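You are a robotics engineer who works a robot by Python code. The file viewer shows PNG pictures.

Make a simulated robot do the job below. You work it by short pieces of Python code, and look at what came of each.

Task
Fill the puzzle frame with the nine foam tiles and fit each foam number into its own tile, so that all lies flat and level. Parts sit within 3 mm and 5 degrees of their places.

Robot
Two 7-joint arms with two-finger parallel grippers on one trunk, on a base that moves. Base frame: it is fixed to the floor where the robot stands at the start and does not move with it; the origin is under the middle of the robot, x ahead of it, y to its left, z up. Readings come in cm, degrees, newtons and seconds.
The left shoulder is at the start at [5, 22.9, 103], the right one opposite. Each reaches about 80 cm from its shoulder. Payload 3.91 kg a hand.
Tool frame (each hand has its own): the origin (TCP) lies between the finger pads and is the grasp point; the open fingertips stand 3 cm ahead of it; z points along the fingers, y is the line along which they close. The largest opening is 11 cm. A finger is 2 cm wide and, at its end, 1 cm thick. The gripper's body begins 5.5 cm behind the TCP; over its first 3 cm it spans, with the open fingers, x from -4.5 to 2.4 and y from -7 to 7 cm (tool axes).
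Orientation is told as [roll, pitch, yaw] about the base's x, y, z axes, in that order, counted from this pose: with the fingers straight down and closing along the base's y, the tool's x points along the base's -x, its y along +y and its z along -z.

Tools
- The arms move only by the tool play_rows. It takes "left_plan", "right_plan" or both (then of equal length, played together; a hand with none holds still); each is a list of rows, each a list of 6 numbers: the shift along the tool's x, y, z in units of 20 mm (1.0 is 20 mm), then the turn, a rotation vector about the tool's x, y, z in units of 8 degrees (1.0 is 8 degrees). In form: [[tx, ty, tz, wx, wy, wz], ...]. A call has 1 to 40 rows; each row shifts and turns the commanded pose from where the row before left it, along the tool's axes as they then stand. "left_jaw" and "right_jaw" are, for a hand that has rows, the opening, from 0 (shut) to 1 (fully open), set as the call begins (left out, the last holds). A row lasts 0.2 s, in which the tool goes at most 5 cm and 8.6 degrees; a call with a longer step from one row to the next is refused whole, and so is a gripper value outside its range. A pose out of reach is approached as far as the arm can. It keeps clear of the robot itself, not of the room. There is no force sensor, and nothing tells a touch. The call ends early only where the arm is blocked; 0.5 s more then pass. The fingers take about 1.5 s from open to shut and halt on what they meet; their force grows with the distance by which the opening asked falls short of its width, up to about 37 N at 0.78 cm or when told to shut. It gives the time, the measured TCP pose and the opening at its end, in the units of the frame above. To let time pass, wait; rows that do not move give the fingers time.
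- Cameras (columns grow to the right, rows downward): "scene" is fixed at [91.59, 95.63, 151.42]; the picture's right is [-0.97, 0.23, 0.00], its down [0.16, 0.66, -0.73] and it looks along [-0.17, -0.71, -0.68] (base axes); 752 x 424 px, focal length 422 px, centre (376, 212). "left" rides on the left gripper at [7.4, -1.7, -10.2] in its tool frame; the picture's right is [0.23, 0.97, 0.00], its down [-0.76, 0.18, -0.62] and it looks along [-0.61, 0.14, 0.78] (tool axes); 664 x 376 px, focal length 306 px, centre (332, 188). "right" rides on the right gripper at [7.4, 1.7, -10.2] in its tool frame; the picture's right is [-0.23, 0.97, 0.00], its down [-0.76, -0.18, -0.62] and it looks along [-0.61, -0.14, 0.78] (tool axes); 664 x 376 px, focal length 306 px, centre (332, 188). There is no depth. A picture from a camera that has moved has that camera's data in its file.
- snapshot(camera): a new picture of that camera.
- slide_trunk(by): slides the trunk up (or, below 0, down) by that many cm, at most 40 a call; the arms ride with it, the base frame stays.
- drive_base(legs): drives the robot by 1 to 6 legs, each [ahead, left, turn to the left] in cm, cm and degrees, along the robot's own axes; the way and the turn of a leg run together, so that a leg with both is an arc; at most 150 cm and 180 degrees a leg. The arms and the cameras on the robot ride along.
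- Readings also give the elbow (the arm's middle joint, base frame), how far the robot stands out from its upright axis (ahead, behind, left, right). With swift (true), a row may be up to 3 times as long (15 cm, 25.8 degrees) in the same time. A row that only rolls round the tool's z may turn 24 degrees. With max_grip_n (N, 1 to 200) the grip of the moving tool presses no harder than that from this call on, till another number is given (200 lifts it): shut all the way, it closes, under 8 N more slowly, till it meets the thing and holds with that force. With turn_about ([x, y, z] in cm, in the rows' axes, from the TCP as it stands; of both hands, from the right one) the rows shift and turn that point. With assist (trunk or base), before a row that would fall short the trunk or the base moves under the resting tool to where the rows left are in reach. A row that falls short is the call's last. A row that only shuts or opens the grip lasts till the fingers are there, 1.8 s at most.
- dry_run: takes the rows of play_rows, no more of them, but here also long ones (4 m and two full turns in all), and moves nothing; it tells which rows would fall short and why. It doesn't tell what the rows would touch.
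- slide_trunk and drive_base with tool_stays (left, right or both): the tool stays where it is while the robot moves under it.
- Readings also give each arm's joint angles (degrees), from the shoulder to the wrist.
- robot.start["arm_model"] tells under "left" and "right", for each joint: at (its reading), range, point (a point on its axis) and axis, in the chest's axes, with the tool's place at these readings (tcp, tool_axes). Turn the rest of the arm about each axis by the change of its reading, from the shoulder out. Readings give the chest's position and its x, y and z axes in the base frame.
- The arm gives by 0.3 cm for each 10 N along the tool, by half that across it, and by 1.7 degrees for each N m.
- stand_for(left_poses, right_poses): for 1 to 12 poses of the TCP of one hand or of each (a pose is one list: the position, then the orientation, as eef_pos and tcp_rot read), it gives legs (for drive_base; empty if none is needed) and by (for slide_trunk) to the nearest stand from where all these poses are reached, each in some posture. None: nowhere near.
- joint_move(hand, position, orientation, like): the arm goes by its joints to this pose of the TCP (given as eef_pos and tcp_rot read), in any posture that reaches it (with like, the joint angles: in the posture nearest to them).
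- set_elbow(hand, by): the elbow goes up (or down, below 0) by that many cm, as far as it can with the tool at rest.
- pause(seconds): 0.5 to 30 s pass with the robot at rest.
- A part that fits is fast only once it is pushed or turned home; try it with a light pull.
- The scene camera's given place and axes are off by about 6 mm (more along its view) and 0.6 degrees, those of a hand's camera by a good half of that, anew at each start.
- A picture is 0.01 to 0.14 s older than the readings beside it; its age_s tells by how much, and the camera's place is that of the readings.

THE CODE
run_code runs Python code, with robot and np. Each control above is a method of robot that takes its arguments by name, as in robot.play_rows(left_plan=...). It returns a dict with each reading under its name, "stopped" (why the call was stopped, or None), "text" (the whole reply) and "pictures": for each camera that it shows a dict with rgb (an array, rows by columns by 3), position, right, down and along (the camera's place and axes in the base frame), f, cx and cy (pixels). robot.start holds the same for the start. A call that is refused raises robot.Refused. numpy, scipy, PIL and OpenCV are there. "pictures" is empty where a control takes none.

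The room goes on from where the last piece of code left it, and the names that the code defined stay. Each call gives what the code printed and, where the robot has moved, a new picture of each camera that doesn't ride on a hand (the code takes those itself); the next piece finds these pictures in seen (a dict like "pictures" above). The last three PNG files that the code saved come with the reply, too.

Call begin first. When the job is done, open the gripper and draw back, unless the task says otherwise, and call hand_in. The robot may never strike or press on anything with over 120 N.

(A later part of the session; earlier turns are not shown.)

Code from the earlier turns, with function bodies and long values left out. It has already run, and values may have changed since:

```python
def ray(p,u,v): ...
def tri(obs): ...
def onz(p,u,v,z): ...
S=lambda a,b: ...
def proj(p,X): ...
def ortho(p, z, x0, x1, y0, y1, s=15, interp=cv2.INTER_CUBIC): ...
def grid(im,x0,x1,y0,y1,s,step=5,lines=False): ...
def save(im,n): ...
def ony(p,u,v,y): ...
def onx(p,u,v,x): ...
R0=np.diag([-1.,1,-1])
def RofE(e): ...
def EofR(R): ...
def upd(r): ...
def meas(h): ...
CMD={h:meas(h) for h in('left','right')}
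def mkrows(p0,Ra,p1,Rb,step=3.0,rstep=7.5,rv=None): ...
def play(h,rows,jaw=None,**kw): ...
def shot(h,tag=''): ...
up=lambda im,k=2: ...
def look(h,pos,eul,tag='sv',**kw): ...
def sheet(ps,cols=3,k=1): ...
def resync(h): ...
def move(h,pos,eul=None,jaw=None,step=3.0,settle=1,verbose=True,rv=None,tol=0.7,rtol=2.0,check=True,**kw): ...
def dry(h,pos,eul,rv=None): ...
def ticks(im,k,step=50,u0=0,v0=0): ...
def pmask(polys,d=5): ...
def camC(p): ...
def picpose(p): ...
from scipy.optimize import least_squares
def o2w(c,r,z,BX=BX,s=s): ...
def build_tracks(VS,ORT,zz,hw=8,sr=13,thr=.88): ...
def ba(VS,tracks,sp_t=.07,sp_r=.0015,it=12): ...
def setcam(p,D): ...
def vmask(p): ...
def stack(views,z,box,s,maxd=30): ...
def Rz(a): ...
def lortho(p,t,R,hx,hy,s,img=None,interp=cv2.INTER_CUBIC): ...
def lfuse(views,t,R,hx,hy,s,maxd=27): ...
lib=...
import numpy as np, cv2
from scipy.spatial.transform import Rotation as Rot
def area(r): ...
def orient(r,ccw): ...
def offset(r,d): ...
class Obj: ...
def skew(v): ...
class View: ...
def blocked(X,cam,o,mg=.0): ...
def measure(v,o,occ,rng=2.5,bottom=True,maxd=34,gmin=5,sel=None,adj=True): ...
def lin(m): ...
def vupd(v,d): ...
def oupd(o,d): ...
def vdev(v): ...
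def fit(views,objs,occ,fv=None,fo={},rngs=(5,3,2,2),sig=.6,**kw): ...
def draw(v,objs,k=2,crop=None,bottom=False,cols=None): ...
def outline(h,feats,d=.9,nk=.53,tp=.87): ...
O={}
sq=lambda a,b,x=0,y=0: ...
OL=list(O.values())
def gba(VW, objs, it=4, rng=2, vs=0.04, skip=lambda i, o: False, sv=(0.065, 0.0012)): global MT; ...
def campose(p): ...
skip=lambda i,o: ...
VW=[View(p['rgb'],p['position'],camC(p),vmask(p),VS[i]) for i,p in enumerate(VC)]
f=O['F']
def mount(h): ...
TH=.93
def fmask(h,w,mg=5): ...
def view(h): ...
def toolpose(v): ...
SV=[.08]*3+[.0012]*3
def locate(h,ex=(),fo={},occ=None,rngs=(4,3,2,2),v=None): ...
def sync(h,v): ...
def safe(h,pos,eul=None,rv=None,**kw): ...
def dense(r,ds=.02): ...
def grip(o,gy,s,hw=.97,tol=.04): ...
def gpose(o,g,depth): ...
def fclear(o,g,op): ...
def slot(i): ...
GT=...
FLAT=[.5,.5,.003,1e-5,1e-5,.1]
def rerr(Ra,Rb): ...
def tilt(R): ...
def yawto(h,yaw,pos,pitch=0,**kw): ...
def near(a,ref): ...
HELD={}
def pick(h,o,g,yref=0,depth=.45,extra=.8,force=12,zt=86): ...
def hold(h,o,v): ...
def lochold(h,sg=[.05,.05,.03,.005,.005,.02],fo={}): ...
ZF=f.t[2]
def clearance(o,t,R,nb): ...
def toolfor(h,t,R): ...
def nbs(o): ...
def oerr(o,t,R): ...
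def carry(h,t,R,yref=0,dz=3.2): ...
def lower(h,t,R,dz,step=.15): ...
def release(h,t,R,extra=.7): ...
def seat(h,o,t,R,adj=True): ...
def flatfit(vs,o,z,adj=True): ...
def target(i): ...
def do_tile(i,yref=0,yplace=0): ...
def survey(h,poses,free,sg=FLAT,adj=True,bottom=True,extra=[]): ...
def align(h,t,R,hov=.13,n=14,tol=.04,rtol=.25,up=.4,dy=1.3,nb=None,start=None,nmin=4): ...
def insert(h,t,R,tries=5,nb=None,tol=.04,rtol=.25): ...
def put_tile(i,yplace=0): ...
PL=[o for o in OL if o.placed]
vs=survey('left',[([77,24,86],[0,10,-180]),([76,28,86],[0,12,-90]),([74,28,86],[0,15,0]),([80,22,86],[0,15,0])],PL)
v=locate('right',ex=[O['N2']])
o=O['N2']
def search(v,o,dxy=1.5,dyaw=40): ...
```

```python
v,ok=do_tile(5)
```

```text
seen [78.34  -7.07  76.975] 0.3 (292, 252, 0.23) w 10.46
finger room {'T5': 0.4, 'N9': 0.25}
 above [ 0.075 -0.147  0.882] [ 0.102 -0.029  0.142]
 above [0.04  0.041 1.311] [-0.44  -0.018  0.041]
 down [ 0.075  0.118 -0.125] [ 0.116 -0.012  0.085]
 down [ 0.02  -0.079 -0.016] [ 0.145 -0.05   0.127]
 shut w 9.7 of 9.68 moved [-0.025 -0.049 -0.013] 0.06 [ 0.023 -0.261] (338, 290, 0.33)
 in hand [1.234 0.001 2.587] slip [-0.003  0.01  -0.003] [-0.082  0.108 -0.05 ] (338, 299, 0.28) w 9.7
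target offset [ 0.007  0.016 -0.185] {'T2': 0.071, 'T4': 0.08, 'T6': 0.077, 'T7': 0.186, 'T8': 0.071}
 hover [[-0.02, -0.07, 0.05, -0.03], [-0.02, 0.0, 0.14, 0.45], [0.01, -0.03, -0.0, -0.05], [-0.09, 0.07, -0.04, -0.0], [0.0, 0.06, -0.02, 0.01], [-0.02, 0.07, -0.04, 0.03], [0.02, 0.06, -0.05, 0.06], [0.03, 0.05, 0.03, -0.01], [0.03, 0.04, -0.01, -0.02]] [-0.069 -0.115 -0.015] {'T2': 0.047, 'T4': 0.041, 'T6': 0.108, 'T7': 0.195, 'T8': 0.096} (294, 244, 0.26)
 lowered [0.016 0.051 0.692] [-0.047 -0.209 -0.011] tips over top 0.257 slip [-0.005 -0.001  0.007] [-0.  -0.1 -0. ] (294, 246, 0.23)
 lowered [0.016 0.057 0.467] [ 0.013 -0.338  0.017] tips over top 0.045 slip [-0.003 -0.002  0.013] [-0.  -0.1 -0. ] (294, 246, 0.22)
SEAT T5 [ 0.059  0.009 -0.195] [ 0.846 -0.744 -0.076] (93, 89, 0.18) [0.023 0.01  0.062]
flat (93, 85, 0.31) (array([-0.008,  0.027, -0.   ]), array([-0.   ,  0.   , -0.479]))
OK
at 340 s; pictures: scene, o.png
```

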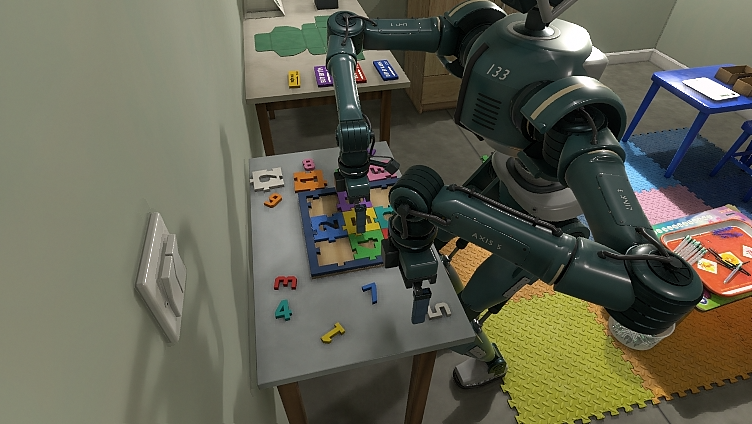

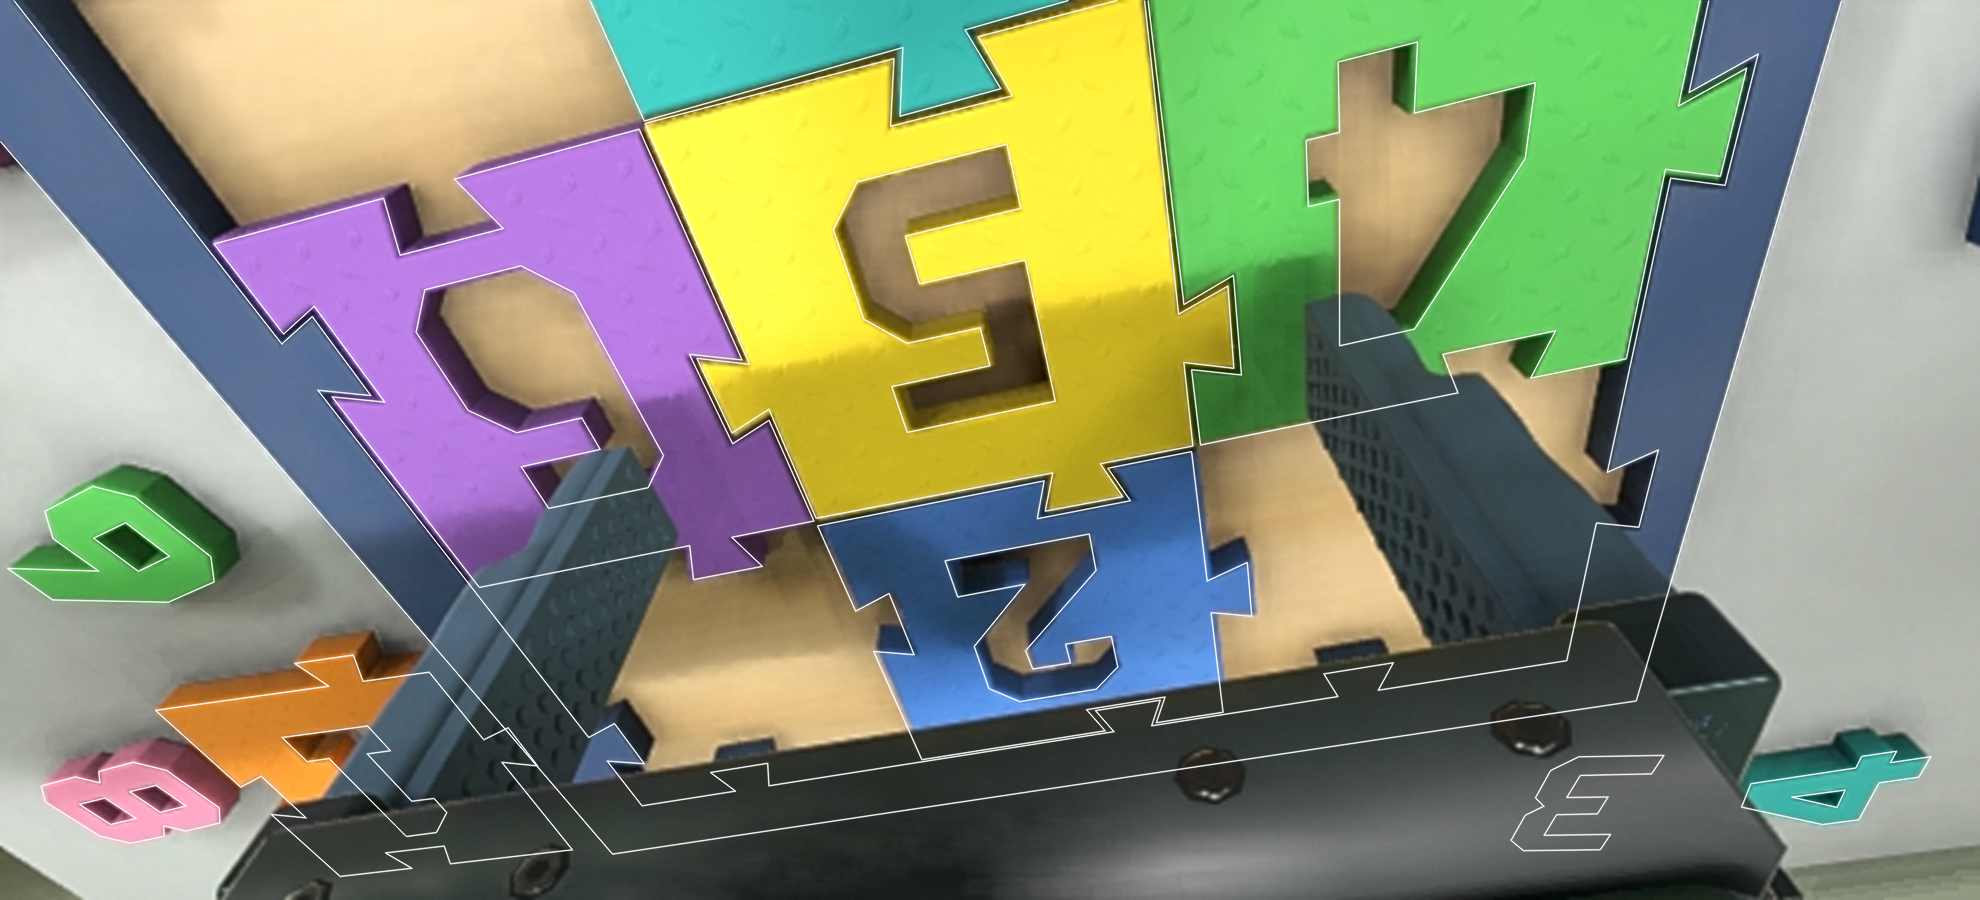

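```python
move('right',CMD['right'][0]+[0,0,3],verbose=False)
PL=[o for o in OL if o.placed]
vs=survey('right',[([73,17,86],[0,15,0]),([83,25,86],[0,15,0]),([84,17,86],[0,15,0])],PL,extra=vs[1:])
v,ok=do_tile(9);save(draw(v,OL,2,(0,0,660,300)),'a.png')
if ok:
    v,ok=do_tile(1)
```

```text
T2 [-0.01   0.007  0.002] [-0.     0.     0.035] (586, 461, 0.44)
T4 [ 0.015 -0.006  0.002] [-0.     0.     0.047] (453, 395, 0.23)
T5 [-0.012  0.034 -0.001] [-0.     0.    -0.157] (493, 214, 0.24)
T6 [-0.004  0.012  0.   ] [-0.     0.    -0.234] (533, 426, 0.36)
T7 [-0.025  0.048  0.001] [-0.     0.     0.102] (228, 209, 0.23)
T8 [-0.026  0.038 -0.002] [-0.     0.     0.296] (213, 201, 0.21)
seen [99.159 -0.519 76.975] 3.1 (278, 237, 0.21) w 8.67
finger room {'T9': 0.4}
 above [ 0.035 -0.025  0.932] [ 0.216  0.035 -0.25 ]
 down [ 0.023 -0.027  0.077] [-0.229  0.166  0.222]
 shut w 7.89 of 7.88 moved [ 0.028 -0.023 -0.003] 3.28 [ 0.104 -0.179] (248, 191, 0.28)
 in hand [-1.848 -0.008  2.694] slip [-0.034 -0.002  0.034] [ 0.207 -0.386 -0.263] (247, 192, 0.29) w 7.89
target offset [-0.008  0.015  0.006] {'T5': 0.182, 'T6': 0.108, 'T8': 0.109, 'F': 0.108}
 hover [[0.0, -0.05, -0.03, 0.09], [-0.07, 0.02, -0.0, -0.18], [-0.04, 0.03, 0.03, 0.04], [-0.04, 0.03, 0.03, 0.04]] [ 0.138 -0.081  0.038] {'T5': 0.187, 'T6': 0.085, 'T8': 0.082, 'F': 0.065} (241, 199, 0.2)
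 lowered [-0.037  0.023  0.79 ] [ 0.218 -0.178  0.061] tips over top 0.44 slip [ 0.009  0.001 -0.009] [-0.1 -0.1 -0. ] (207, 179, 0.15)
 lowered [-0.021  0.036  0.381] [ 0.189 -0.144  0.042] tips over top 0.044 slip [-0.011 -0.001  0.014] [0. 0. 0.] (207, 183, 0.16)
SEAT T9 [ 0.049  0.026 -0.202] [ 0.446  0.065 -0.408] (45, 43, 0.11) [0.068 0.019 0.118]
flat (45, 42, 0.28) (array([-0.06 ,  0.052, -0.   ]), array([-0.   ,  0.   , -1.099]))
OK
seen [88.303  2.774 76.975] -2.7 (204, 197, 0.2) w 8.86
finger room {'T1': 0.4, 'F': 0.4, 'N8': 0.35}
 above [ 0.042 -0.027  1.001] [-0.121 -0.039 -0.017]
 down [-0.056  0.031 -0.06 ] [ 0.395 -0.18   0.003]
 shut w 7.89 of 7.88 moved [-0.013  0.043 -0.009] -2.87 [ 0.177 -0.369] (253, 236, 0.22)
 in hand [1.893 0.008 2.504] slip [ 0.01   0.014 -0.034] [-0.438  0.125 -0.173] (257, 220, 0.25) w 7.89
target offset [ 0.004 -0.001  0.012] {'T2': 0.106, 'T4': 0.106, 'T5': 0.157, 'F': 0.115}
 hover [[-0.0, -0.01, 0.01, -0.17], [0.03, 0.06, -0.01, 0.31], [0.02, 0.05, -0.01, -0.2], [0.03, 0.02, -0.0, 0.01]] [-0.188 -0.206  0.015] {'T2': 0.067, 'T4': 0.092, 'T5': 0.196, 'F': 0.081} (227, 207, 0.18)
 lowered [0.034 0.013 0.739] [-0.193 -0.109  0.043] tips over top 0.216 slip [ 0.002 -0.005 -0.002] [-0.   0.  -0.1] (227, 200, 0.17)
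 lowered [ 0.012 -0.051  0.551] [-0.197 -0.306  0.032] tips over top 0.033 slip [ 0.001  0.004 -0.002] [ 0. -0.  0.] (227, 198, 0.17)
SEAT T1 [-0.022 -0.026 -0.05 ] [-0.027 -0.236  0.503] (47, 44, 0.18) [0.029 0.013 0.09 ]
flat (47, 44, 0.19) (array([-0.036, -0.022, -0.   ]), array([-0.   ,  0.   ,  0.388]))
OK
at 389 s; pictures: scene, a.png, o.png
```

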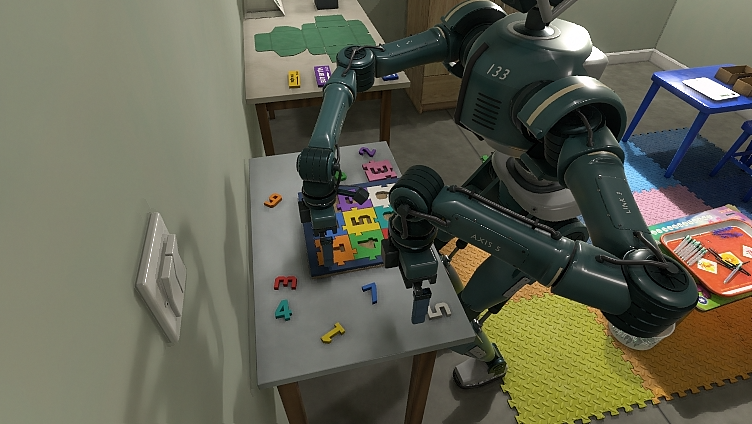

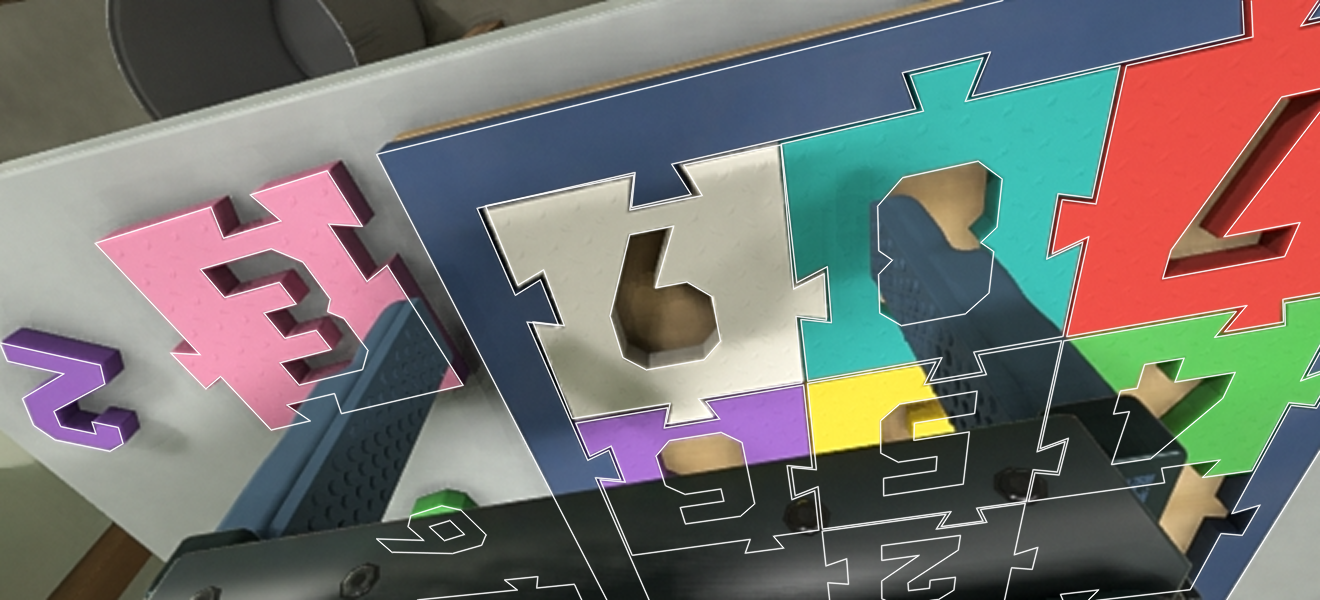

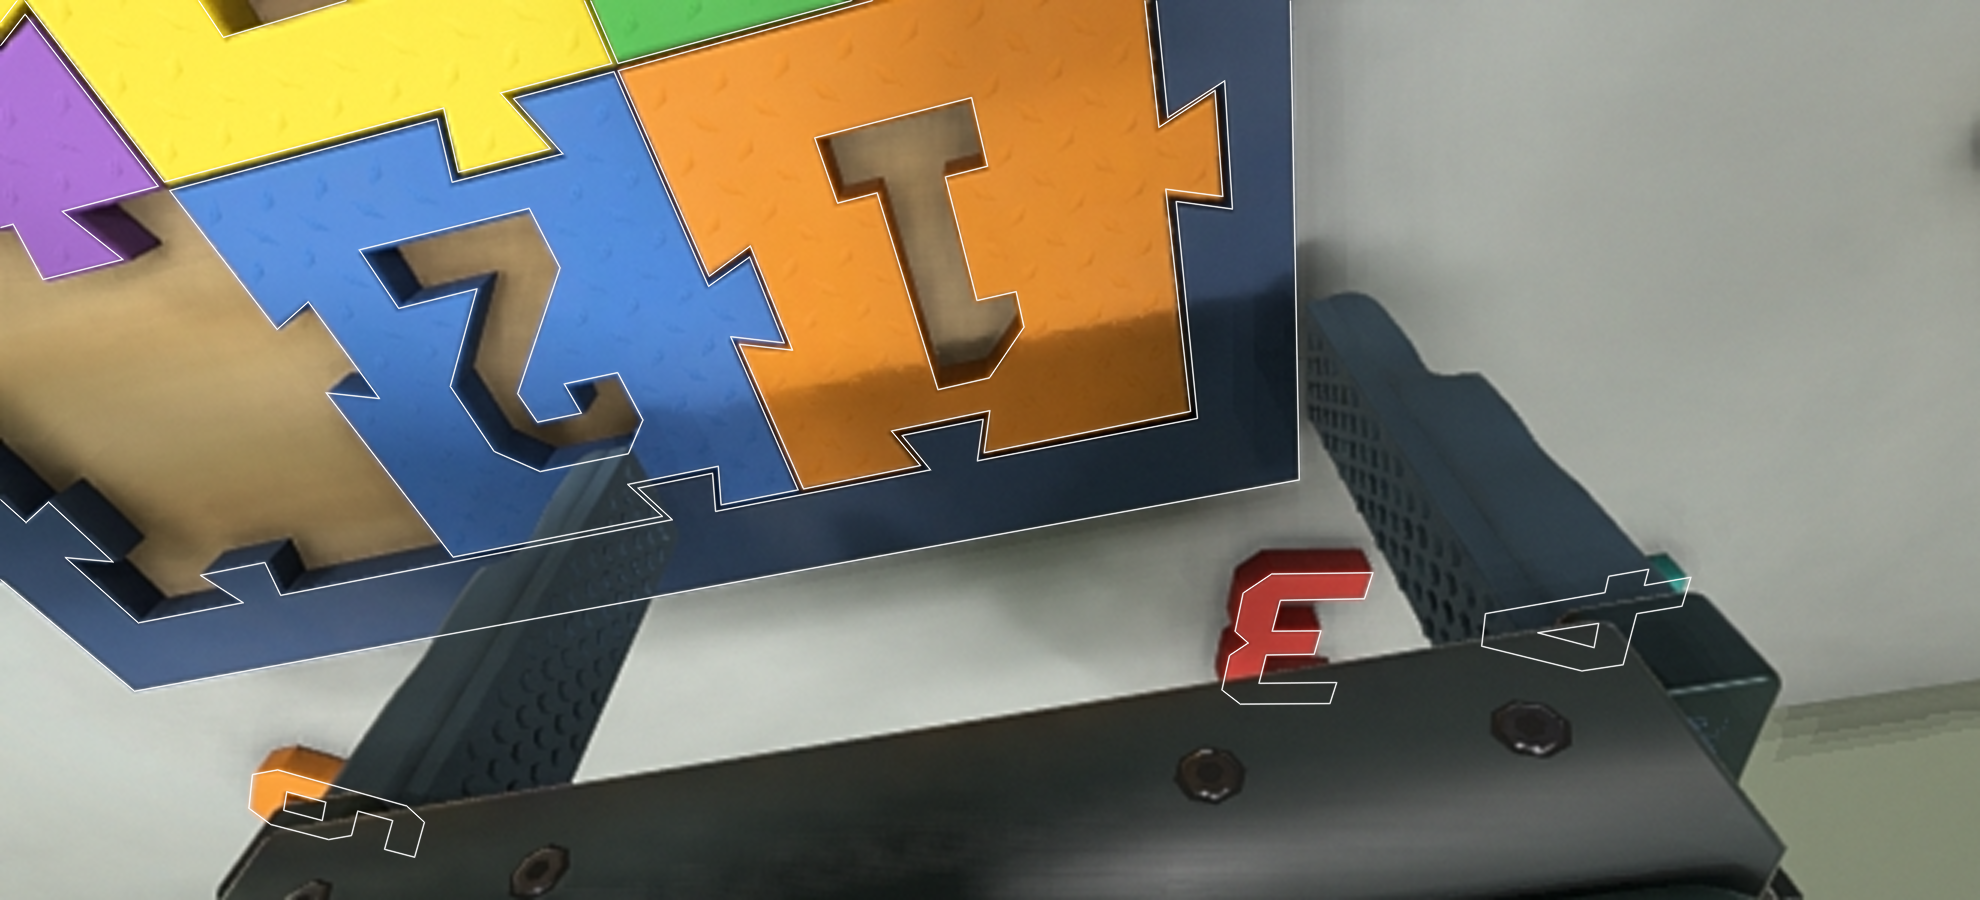

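```python
move('right',CMD['right'][0]+[0,0,3],verbose=False)
PL=[o for o in OL if o.placed]
vs=survey('right',[([83,25,86],[0,15,0]),([84,16,86],[0,15,0]),([82,18,86],[0,12,-90]),([76,20,86],[0,15,-45]),([73,20,86],[0,15,0])],PL)
v,ok=do_tile(3,yplace=-180)
```

```text
T1 [-0.026 -0.024  0.   ] [-0.     0.     0.099] (236, 226, 0.29)
T2 [-0.01  -0.017  0.001] [-0.     0.    -0.157] (342, 327, 0.24)
T4 [-0.048 -0.022  0.002] [-0.     0.     0.538] (61, 53, 0.26)
T5 [-0.018  0.041 -0.001] [-0.     0.    -0.035] (388, 368, 0.24)
T6 [-0.011 -0.003 -0.   ] [-0.     0.    -0.234] (501, 463, 0.3)
T7 [-0.03   0.069  0.001] [-0.     0.     0.075] (69, 66, 0.2)
T8 [-0.071  0.058 -0.002] [-0.     0.    -0.108] (103, 100, 0.2)
T9 [-0.066  0.07  -0.   ] [-0.     0.    -0.184] (130, 127, 0.2)
seen [68.276  2.659 76.975] -176.57 (287, 255, 0.28) w 9.54
finger room {'T3': 0.4, 'F': 0.27}
 above [-0.243  0.035  0.809] [ 0.289 -0.124  0.254]
 above [0.039 0.003 1.241] [-0.201 -0.042  0.355]
 down [ 0.136 -0.021  0.064] [-0.218 -0.019 -0.137]
 shut w 8.8 of 8.78 moved [-0.005 -0.049  0.009] -176.76 [ 0.151 -0.452] (315, 274, 0.27)
 in hand [0.935 0.435 2.636] slip [-0.007  0.002  0.015] [ 0.01  -0.041 -0.091] (315, 283, 0.28) w 8.8
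target offset [-0.005 -0.012 -0.008] {'T2': 0.106, 'T5': 0.218, 'T6': 0.109, 'F': 0.107}
 hover [[-0.07, -0.02, 0.01, -0.07], [0.02, 0.04, 0.11, -0.09], [0.05, 0.03, 0.07, -0.0], [0.04, 0.05, 0.01, 0.0], [0.02, 0.04, -0.01, -0.0], [0.04, -0.01, 0.04, 0.01], [-0.07, 0.01, -0.14, 0.02], [-0.02, 0.03, 0.01, -0.05]] [ 0.106 -0.132 -0.052] {'T2': 0.081, 'T5': 0.18, 'T6': 0.087, 'F': 0.083} (295, 235, 0.34)
 lowered [-0.045  0.022  0.712] [ 0.162 -0.162  0.019] tips over top 0.321 slip [-0.018 -0.002  0.018] [ 0.1  0.1 -0. ] (270, 237, 0.24)
 lowered [-0.061  0.014  0.434] [ 0.222 -0.139 -0.06 ] tips over top 0.05 slip [-0.006 -0.     0.007] [ 0.1 -0.   0.1] (268, 243, 0.18)
SEAT T3 [-0.117  0.034 -0.119] [0.023 1.056 0.194] (81, 79, 0.19) [0.04  0.01  0.102]
flat (74, 68, 0.18) (array([-0.069,  0.03 , -0.   ]), array([-0.   ,  0.   ,  0.217]))
OK
at 430 s; pictures: scene, o.png
```

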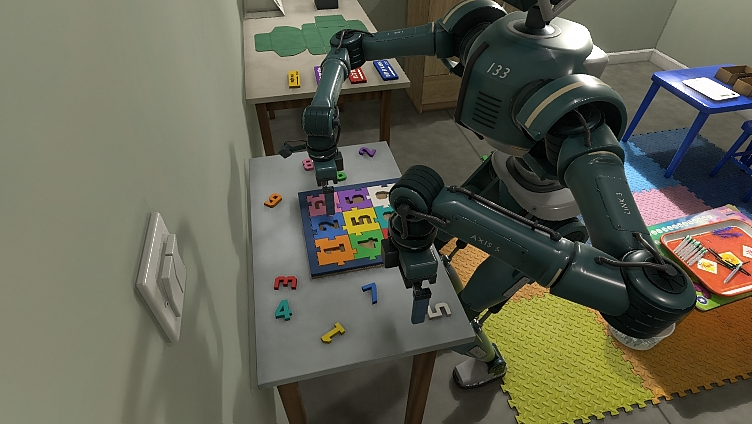

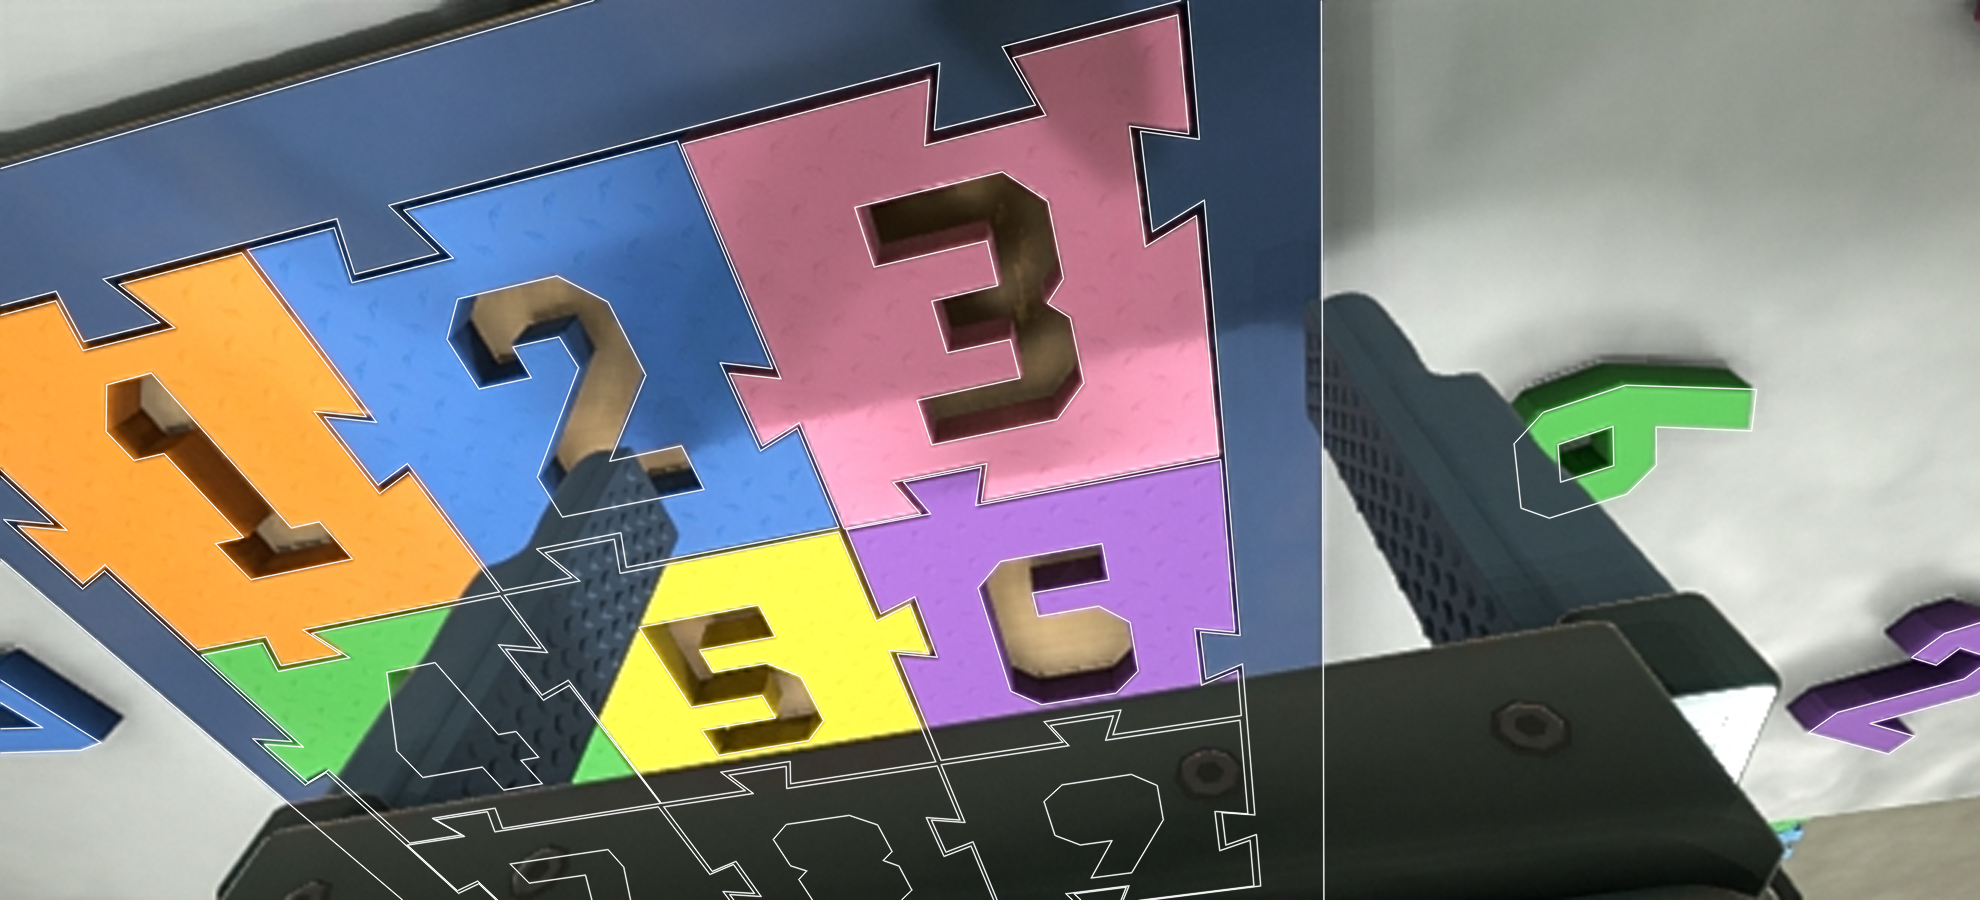

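```python
move('right',CMD['right'][0]+[0,0,3],verbose=False)
PL=[O['T%d'%i] for i in range(1,10)]
vsR=survey('right',[([80,21,86],[0,10,-180]),([72,20,85],[0,10,-180]),([73,18,85],[0,12,-90]),([83,18,85],[0,12,-90]),([78,25,85],[0,12,-90]),([84,25,85],[0,15,0]),([84,15,85],[0,15,0]),([77,15,85],[0,15,0]),([71,17,85],[0,18,0]),([77,24,85],[0,15,40])],PL)
yawto('right',0,[76,-12,94],verbose=False)
vsL=survey('left',[([84,29,85],[0,15,0]),([77,29,85],[0,15,0]),([70,28,85],[0,18,0]),([78,22,85],[0,15,0]),([79,28,85],[0,10,80]),([78,22,85],[0,10,60]),([73,27,85],[0,12,-90]),([83,27,85],[0,12,-90]),([79,19,85],[0,12,-90]),([80,27,85],[0,10,-180])],PL,extra=vsR)
yawto('left',0,[80,45,90],verbose=False)
keep={o:(o.t.copy(),o.R.copy()) for o in PL}
r=fit(vsL,OL,OL,SV,{o:[.3,.3,.3,.05,.05,.05] for o in PL},rngs=(2,2),adj=True,bottom=False)
for k,o in enumerate(PL): print(o.name,*oerr(o,*slot(k+1)),r['st'][o.name],r['sd'][6*len(vsL)+6*k:][:6].round(3))
for o in PL: o.t,o.R=keep[o]
def vfuse(vs,t,R,hx,hy,s):
    out=[]
    for v in vs:
        m=lortho(v.d(),t,R,hx,hy,s,v.mask,cv2.INTER_NEAREST);o=lortho(v.d(),t,R,hx,hy,s).astype(np.float32);o[m==0]=np.nan;out.append(o)
    return np.nan_to_num(np.nanmedian(out,0)).astype(np.uint8)
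save(vfuse(vsL,f.t,f.R,15,15,40),'o.png')
```

```text
T1 [-0.025 -0.045  0.001] [-0.     0.     0.086] (233, 225, 0.27)
T2 [-0.005 -0.046  0.002] [-0.     0.    -0.016] (375, 342, 0.34)
T3 [-0.055  0.003  0.   ] [-0.     0.     0.297] (411, 378, 0.25)
T4 [-0.011 -0.032  0.002] [-0.     0.    -0.308] (310, 294, 0.21)
T5 [-0.017  0.032 -0.001] [-0.     0.    -0.092] (684, 657, 0.17)
T6 [-0.028 -0.019 -0.001] [-0.     0.    -0.017] (584, 534, 0.27)
T7 [-0.008  0.051  0.001] [-0.     0.     0.235] (330, 316, 0.17)
T8 [-0.072  0.043 -0.002] [-0.    0.    0.14] (315, 301, 0.24)
T9 [-0.062  0.049  0.   ] [-0.     0.    -0.192] (247, 242, 0.2)
T1 [-0.02  -0.046  0.003] [-0.     0.     0.156] (529, 500, 0.23)
T2 [ 0.002 -0.048  0.002] [-0.     0.     0.061] (946, 844, 0.31)
T3 [-0.054  0.003  0.001] [-0.     0.     0.319] (864, 809, 0.21)
T4 [-0.013 -0.045  0.002] [-0.     0.    -0.298] (773, 698, 0.23)
T5 [-0.014  0.028 -0.003] [-0.     0.    -0.084] (1435, 1378, 0.18)
T6 [-0.029 -0.021 -0.001] [-0.     0.    -0.026] (859, 793, 0.27)
T7 [-0.01   0.037  0.002] [-0.    0.    0.25] (675, 648, 0.2)
T8 [-0.066  0.046 -0.003] [-0.     0.     0.331] (652, 610, 0.21)
T9 [-0.056  0.049  0.001] [-0.     0.    -0.166] (352, 338, 0.22)
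T1 [-0.031 -0.058  0.034] [ 1.407 -0.369  0.101] (400, 387, 0.23) [0.005 0.005 0.011 0.007 0.004 0.003]
T2 [-0.004 -0.051 -0.001] [ 0.266  0.782 -0.05 ] (698, 614, 0.29) [0.004 0.004 0.01  0.006 0.003 0.002]
T3 [-0.056  0.003  0.007] [-0.376 -0.389  0.435] (623, 590, 0.19) [0.005 0.006 0.01  0.004 0.003 0.002]
T4 [-0.017 -0.049  0.019] [ 1.142  0.017 -0.25 ] (564, 501, 0.21) [0.004 0.005 0.009 0.004 0.004 0.002]
T5 [-0.015  0.025 -0.007] [ 0.164  0.264 -0.09 ] (1090, 1070, 0.17) [0.003 0.003 0.007 0.004 0.003 0.001]
T6 [-0.034 -0.027 -0.005] [ 0.383 -0.363  0.173] (618, 581, 0.24) [0.004 0.005 0.01  0.004 0.004 0.003]
T7 [-0.009  0.031  0.021] [-0.119  0.42   0.283] (463, 443, 0.21) [0.004 0.005 0.01  0.006 0.004 0.002]
T8 [-0.07   0.039 -0.021] [-0.775  0.862  0.246] (469, 445, 0.18) [0.004 0.004 0.009 0.005 0.003 0.003]
T9 [-0.06   0.052  0.017] [-0.616  0.977 -0.65 ] (263, 258, 0.17) [0.005 0.007 0.015 0.007 0.006 0.004]
at 478 s; pictures: scene, o.png
```

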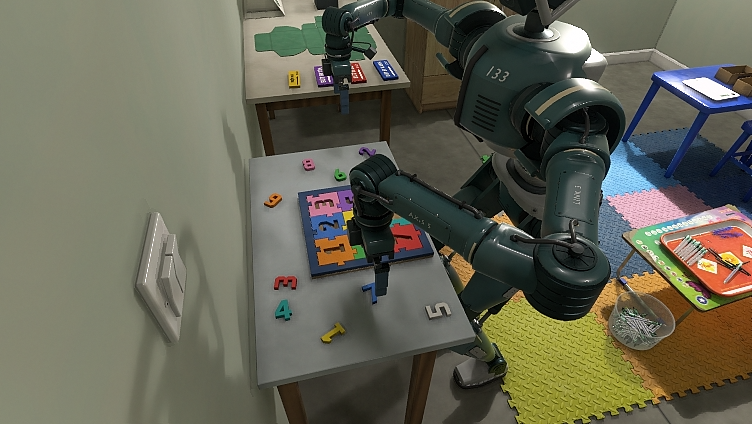

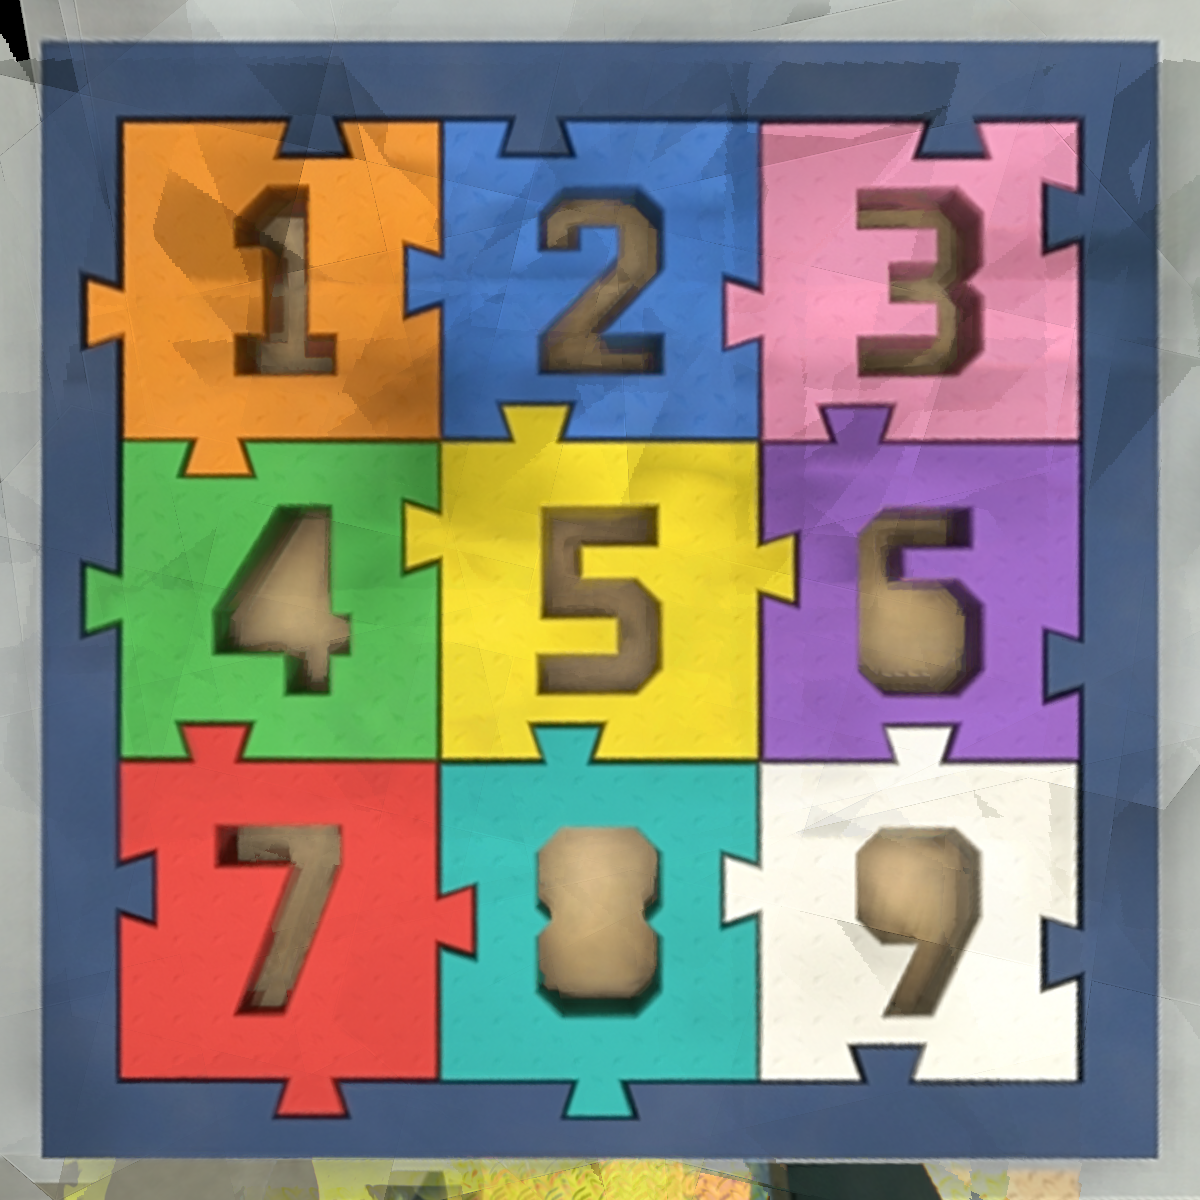

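```python
def refine(vs,o,vsd=.03,it=3,bottom=False):
    for k in range(it):
        ms=[m for m in (measure(v,o,OL,2,bottom=bottom) for v in vs) if m is not None and m['n']];n=2*len(o.V);A=np.eye(n)/vsd**2;b=-(o.V-o.V0).ravel()/vsd**2
        for m in ms:
            r,Jv,Jo,gl,E=lin(m);w=m['w']**2/(1+(r/.5)**2)/.8**2;J=np.zeros((len(r),len(o.V),2));a=np.arange(len(r));J[a,E[:,0]]=gl[:,:2]*(1-m['al'])[:,None];J[a,E[:,1]]=gl[:,:2]*m['al'][:,None];J=J.reshape(len(r),-1)
            A+=J.T@(J*w[:,None]);b-=J.T@(w*r)
        o.V=o.V+np.linalg.solve(A,b).reshape(-1,2);o.build()
    return np.abs(o.V-o.V0).max()
for o in PL: print(o.name,refine(vsL,o).round(3),end='; ')
r=fit(vsL,OL,OL,SV,{o:FLAT for o in PL},rngs=(2,2),bottom=False);print(r['st'])
REL={}
for i in range(1,10):
    T=O['T%d'%i];n=O['N%d'%i];r_=n.rings[0];hr=T.rings[1][::-1]
    # least squares on edge gaps
    e=np.roll(hr,-1,0)-hr;L=np.linalg.norm(e,axis=1);nn=np.c_[e[:,1],-e[:,0]]/L[:,None]
    j=int(np.argmin(np.linalg.norm(r_-hr[0],axis=1)));r_=np.roll(r_,-j,0);assert len(r_)==len(hr) and np.linalg.norm(r_-hr,axis=1).max()<.45
    def fn(x):
        q=r_@Rz(x[2])[:2,:2].T+x[:2];return np.r_[(((hr-q)*nn).sum(1)-x[3])*np.sqrt(L),(((hr-np.roll(q,-1,0))*nn).sum(1)-x[3])*np.sqrt(L)]
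    x=least_squares(fn,[0,0,0,.1]).x;REL[i]=x[:3];print(i,x,clearance(n,T.wor(x[:2]),T.R@Rz(x[2]),[T]))
def nslot(i): T=O['T%d'%i];return T.wor(REL[i][:2]),T.R@Rz(REL[i][2])
GN={1:('left',-90,0.2),7:('left',-90,-.5),5:('left',-90,0),4:('left',90,-.6),3:('left',0,-1.4),6:('right',-45,0),8:('right',0,0),9:('right',-90,-.1),2:('right',-90,0)}
for i,(h,gy,s_) in GN.items():
    o=O['N%d'%i];g=grip(o,gy,s_,tol=.06);p,R=gpose(o,g,.42);print(i,h,p.round(1),round(near(o.yaw+gy,0)),g['c'].round(2),round(g['w'],2),np.round(g['a'],2),np.round(g['b'],2),fclear(o,g,g['w']+1))
# wall: foot of the skirting board
save(np.vstack([ticks(up(VW[32].rgb[:260,:330],4),4,20),ticks(up(VW[31].rgb[100:260,:330],4),4,20,0,100)]),'a.png')
```

```text
T1 0.019; T2 0.032; T3 0.024; T4 0.023; T5 0.024; T6 0.018; T7 0.017; T8 0.016; T9 0.02; {'T1': (408, 390, 0.19), 'T2': (687, 653, 0.25), 'T3': (617, 583, 0.18), 'T4': (571, 500, 0.22), 'T5': (1070, 1062, 0.14), 'T6': (608, 586, 0.22), 'T7': (483, 451, 0.21), 'T8': (460, 442, 0.21), 'T9': (254, 247, 0.15), 'F': (2144, 2140, 0.08), 'N7': (246, 189, 0.4), 'N9': (235, 203, 0.36), 'N6': (15, 14, 0.38), 'N4': (40, 37, 0.4), 'N3': (116, 114, 0.21), 'N8': (65, 63, 0.18), 'N2': (45, 42, 0.33), 'N1': (38, 38, 0.27), 'N5': (65, 65, 0.1)}
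1 [ 0.001 -0.002 -0.124  0.115] {'T1': 0.096}
2 [-0.004 -0.01   0.059  0.097] {'T2': 0.048}
3 [ 0.    -0.004  0.079  0.115] {'T3': 0.094}
4 [-0.022 -0.037 -0.42   0.107] {'T4': 0.08}
5 [0.    0.012 0.312 0.099] {'T5': 0.076}
6 [0.007 0.    0.088 0.095] {'T6': 0.071}
7 [-0.009 -0.023 -0.002  0.101] {'T7': 0.065}
8 [-0.     0.004  0.067  0.106] {'T8': 0.089}
9 [-0.006  0.004 -0.3    0.094] {'T9': 0.059}
1 left [89.4 50.8 79.6] -65 [ 0.  -0.2] 4.52 [-0.54  0.36] [-0.95  0.96] {'N1': 0.5}
7 left [80.1 43.4 79.6] -170 [0.01 0.5 ] 4.56 [-0.96  0.95] [-0.5   0.59] {'N7': 0.5}
5 left [67.5 50.6 79.6] -89 [0. 0.] 4.54 [-0.95  0.96] [-0.96  0.96] {'N5': 0.5}
4 left [97.6 43.4 79.6] 2 [ 0.05 -0.6 ] 4.59 [-0.51  0.43] [-0.47  0.7 ] {'N4': 0.5}
3 left [95.8 36.7 79.6] -12 [-1.4  0. ] 2.94 [-0.86 -0.05] [-0.32  0.97] {'N3': 0.5}
6 right [98.3  8.7 79.6] 3 [-0.02 -0.02] 4.51 [0.08 0.96] [-0.96 -0.13] {'N6': 0.49}
8 right [87.4 -4.8 79.6] -85 [ 0.   -0.03] 2.97 [-0.95  0.97] [-0.96  0.97] {'N8': 0.5}
9 right [79.5  1.9 79.6] 11 [0.01 0.1 ] 4.59 [-0.84  0.96] [-0.63  0.45] {'N9': 0.48}
2 right [69.7 -7.4 79.6] -121 [0. 0.] 4.6 [-0.96  0.94] [-0.95  0.96] {'N2': 0.5}
at 478 s; pictures: a.png
```

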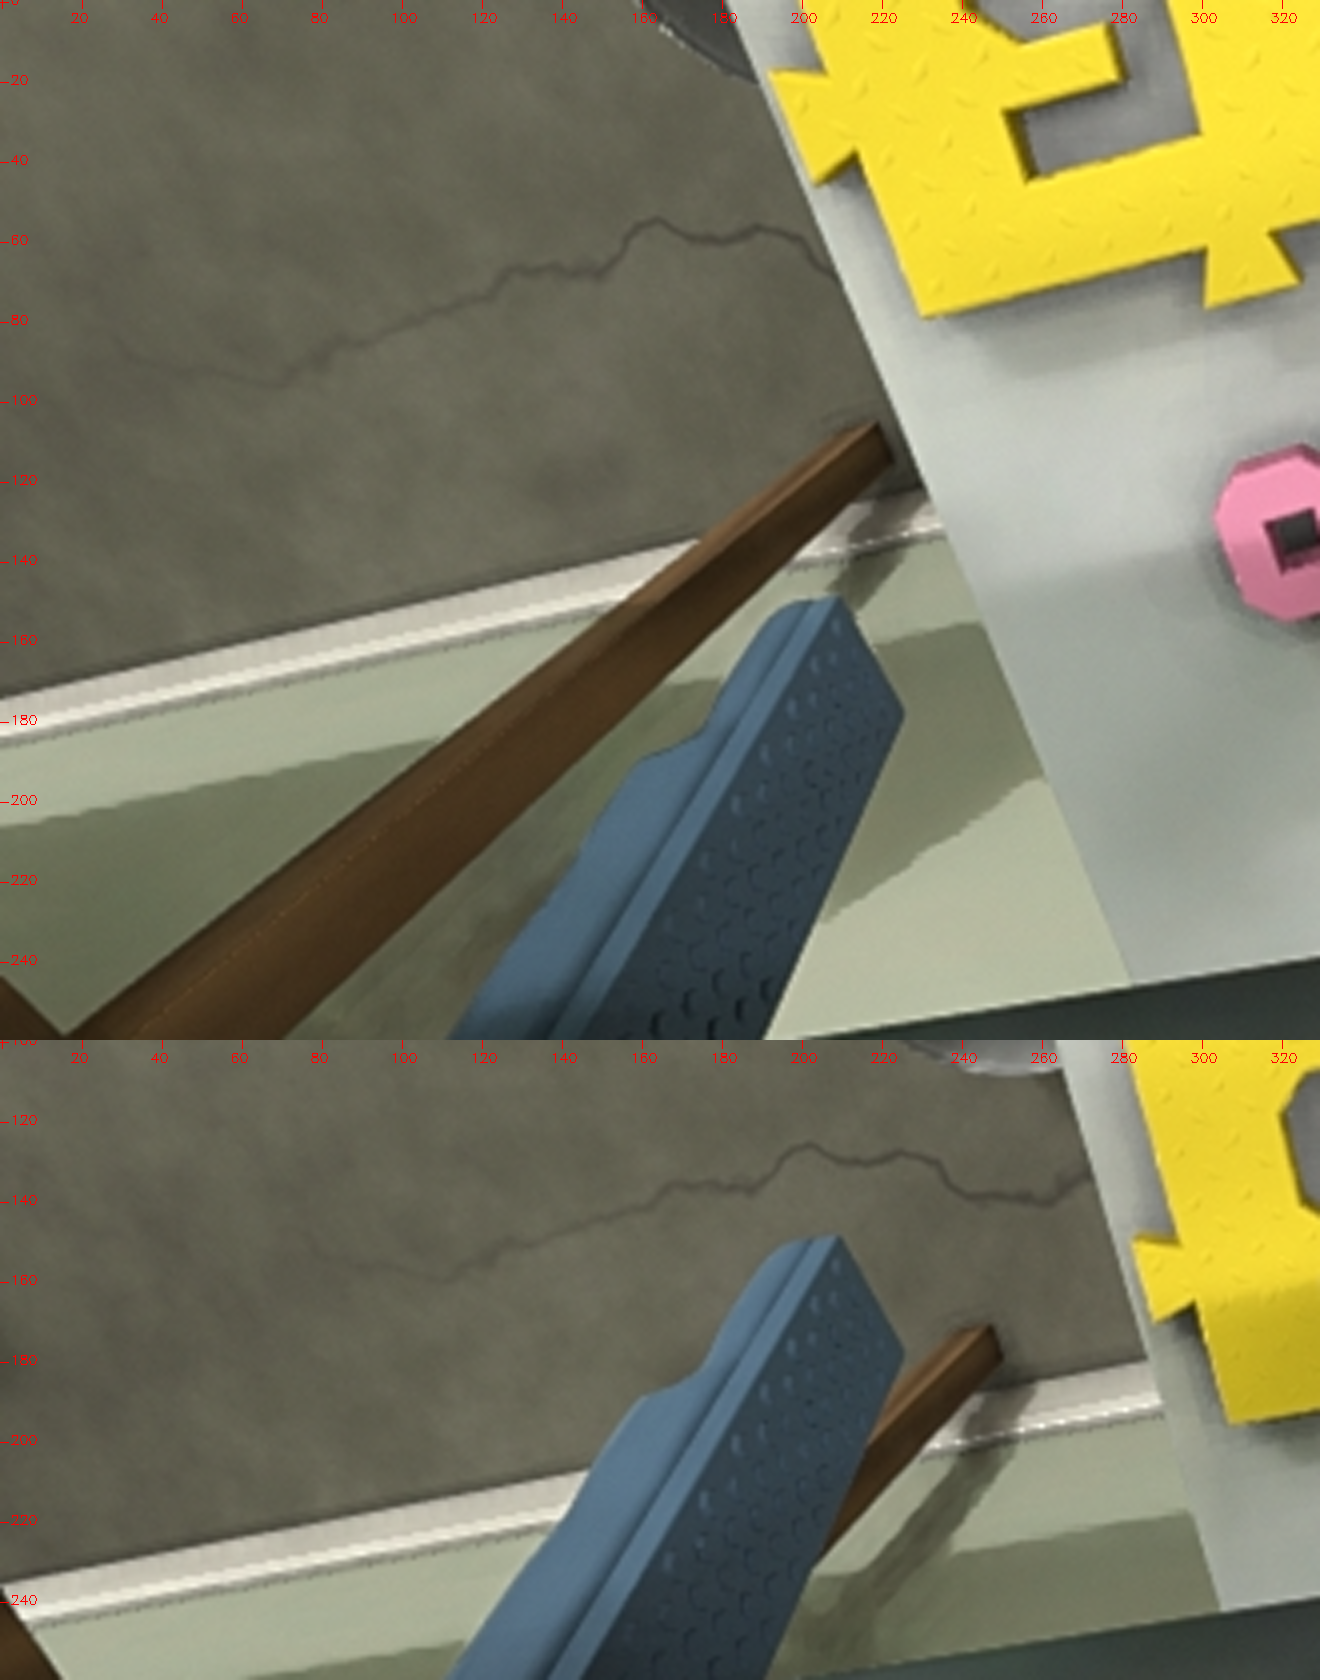

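```python
print('skirting foot',onz(VW[32].d(),100,151,0),onz(VW[31].d(),100,218,0))
lib2=lib[lib.index('def measure('):lib.index('def lin(')]
lib2=lib2.replace("""    top=(sep<.4)|(sep>3.5);bot=(sep>3.5)&bottom
""","""    nr=np.zeros(len(x),bool);nq=np.zeros(len(x),bool)
    for q in occ:
        if q is o or q.name==o.name or np.linalg.norm(q.t[:2]-o.t[:2])>1.42*(q.h+o.h): continue
        l=q.loc(X);nr|=(q.sdf(l[:,:2])<.3)&(np.abs(l[:,2])<.15)
    top=(sep<.4)|(sep>3.5)|nr;bot=(sep>3.5)&bottom
""")
lib2=lib2.replace("ok&=~(near&((isb>0)|adj))","ok&=~(near&((isb>0)|(adj&(not SEAM))))")
lib2=lib2.replace("kk=ks[3:-3]\n","""kk=ks[3:-3]
    sm=nr[idx]&(isb==0)
    if sm.any():
        c=pf[:,0]/(np.linalg.norm(pf[:,0],axis=1)[:,None]+1e-6);gs=np.maximum(0,((pf[:,:-6]-pf[:,6:])*c[:,None]).sum(2)/1.5);g=np.where(sm[:,None],gs,g)
""")
lib2=lib2.replace("*np.where(isb[ok]>0,.6,1),","*np.where(isb[ok]>0,.6,1)*np.where(sm[ok],.6,1),seam=sm[ok],")
SEAM=True;exec(lib2)
import copy
d=[]
for v in vsL:
    w=View(v.rgb,v.pos,v.C,v.mask,v.p);w.pos0,w.C0=v.pos0,v.C0
    r=fit([w],OL,OL,SV,{},rngs=(2,2));d.append(toolpose(w)[0]-toolpose(v)[0])
    s_=np.concatenate([lin(m)[0][m['seam']] for i,m in r['ms']])
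    print(v.p['h'],d[-1],len(s_),np.median(s_).round(2),np.median(np.abs(s_)).round(2))
r=fit(vsL,OL,OL,SV,{o:FLAT for o in PL},rngs=(2,2),bottom=False)
for k,o in enumerate(PL): print(o.name,*oerr(o,*slot(k+1)),r['st'][o.name])
```

```text
skirting foot [104.618 -95.836   0.   ] [ 105.551 -109.387    0.   ]
right [ 0.004 -0.001 -0.006] 1104 0.14 0.21
right [ 0.003 -0.001 -0.009] 1104 0.16 0.26
right [-0.005 -0.001 -0.012] 890 0.13 0.29
right [0.    0.009 0.003] 1060 0.18 0.24
right [-0.007  0.001 -0.008] 1109 0.18 0.27
right [-0.01   0.005 -0.011] 1096 0.18 0.26
right [-0.012  0.003 -0.004] 924 0.19 0.26
right [-0.011  0.014  0.004] 1028 0.15 0.29
right [-0.006  0.014 -0.014] 993 0.25 0.35
right [-0.006  0.009 -0.008] 1005 0.17 0.31
left [-0.003 -0.009 -0.014] 919 0.15 0.25
left [-0.002  0.001 -0.013] 933 0.1 0.36
left [ 0.001 -0.007 -0.02 ] 848 0.27 0.39
left [-0.003  0.007 -0.009] 1024 0.12 0.34
left [-0.001 -0.01  -0.006] 1001 0.17 0.29
left [-0.016 -0.004  0.002] 1062 0.13 0.3
left [-0.007 -0.    -0.018] 915 0.22 0.31
left [-0.011  0.001 -0.001] 814 0.17 0.27
left [-0.001 -0.002 -0.009] 884 0.17 0.29
left [ 0.001  0.001 -0.006] 1057 0.18 0.26
T1 [-0.012 -0.045  0.005] [-0.     0.     0.006] (2034, 2003, 0.16)
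T2 [ 0.004 -0.039  0.001] [-0.     0.    -0.086] (2552, 2283, 0.25)
T3 [-0.048 -0.003  0.001] [-0.     0.     0.238] (1995, 1935, 0.17)
T4 [-0.011 -0.017  0.   ] [-0.     0.    -0.323] (2681, 2357, 0.28)
T5 [-0.011  0.017 -0.004] [-0.    0.   -0.01] (3669, 3610, 0.19)
T6 [-0.039 -0.026 -0.004] [-0.     0.    -0.054] (2491, 2381, 0.23)
T7 [-0.011  0.038  0.003] [-0.     0.    -0.029] (2120, 2020, 0.16)
T8 [-0.055  0.038 -0.006] [-0.     0.     0.005] (2458, 2363, 0.2)
T9 [-0.046  0.039  0.002] [-0.     0.    -0.072] (1441, 1420, 0.16)
at 478 s; pictures: none, as the robot has not moved
```

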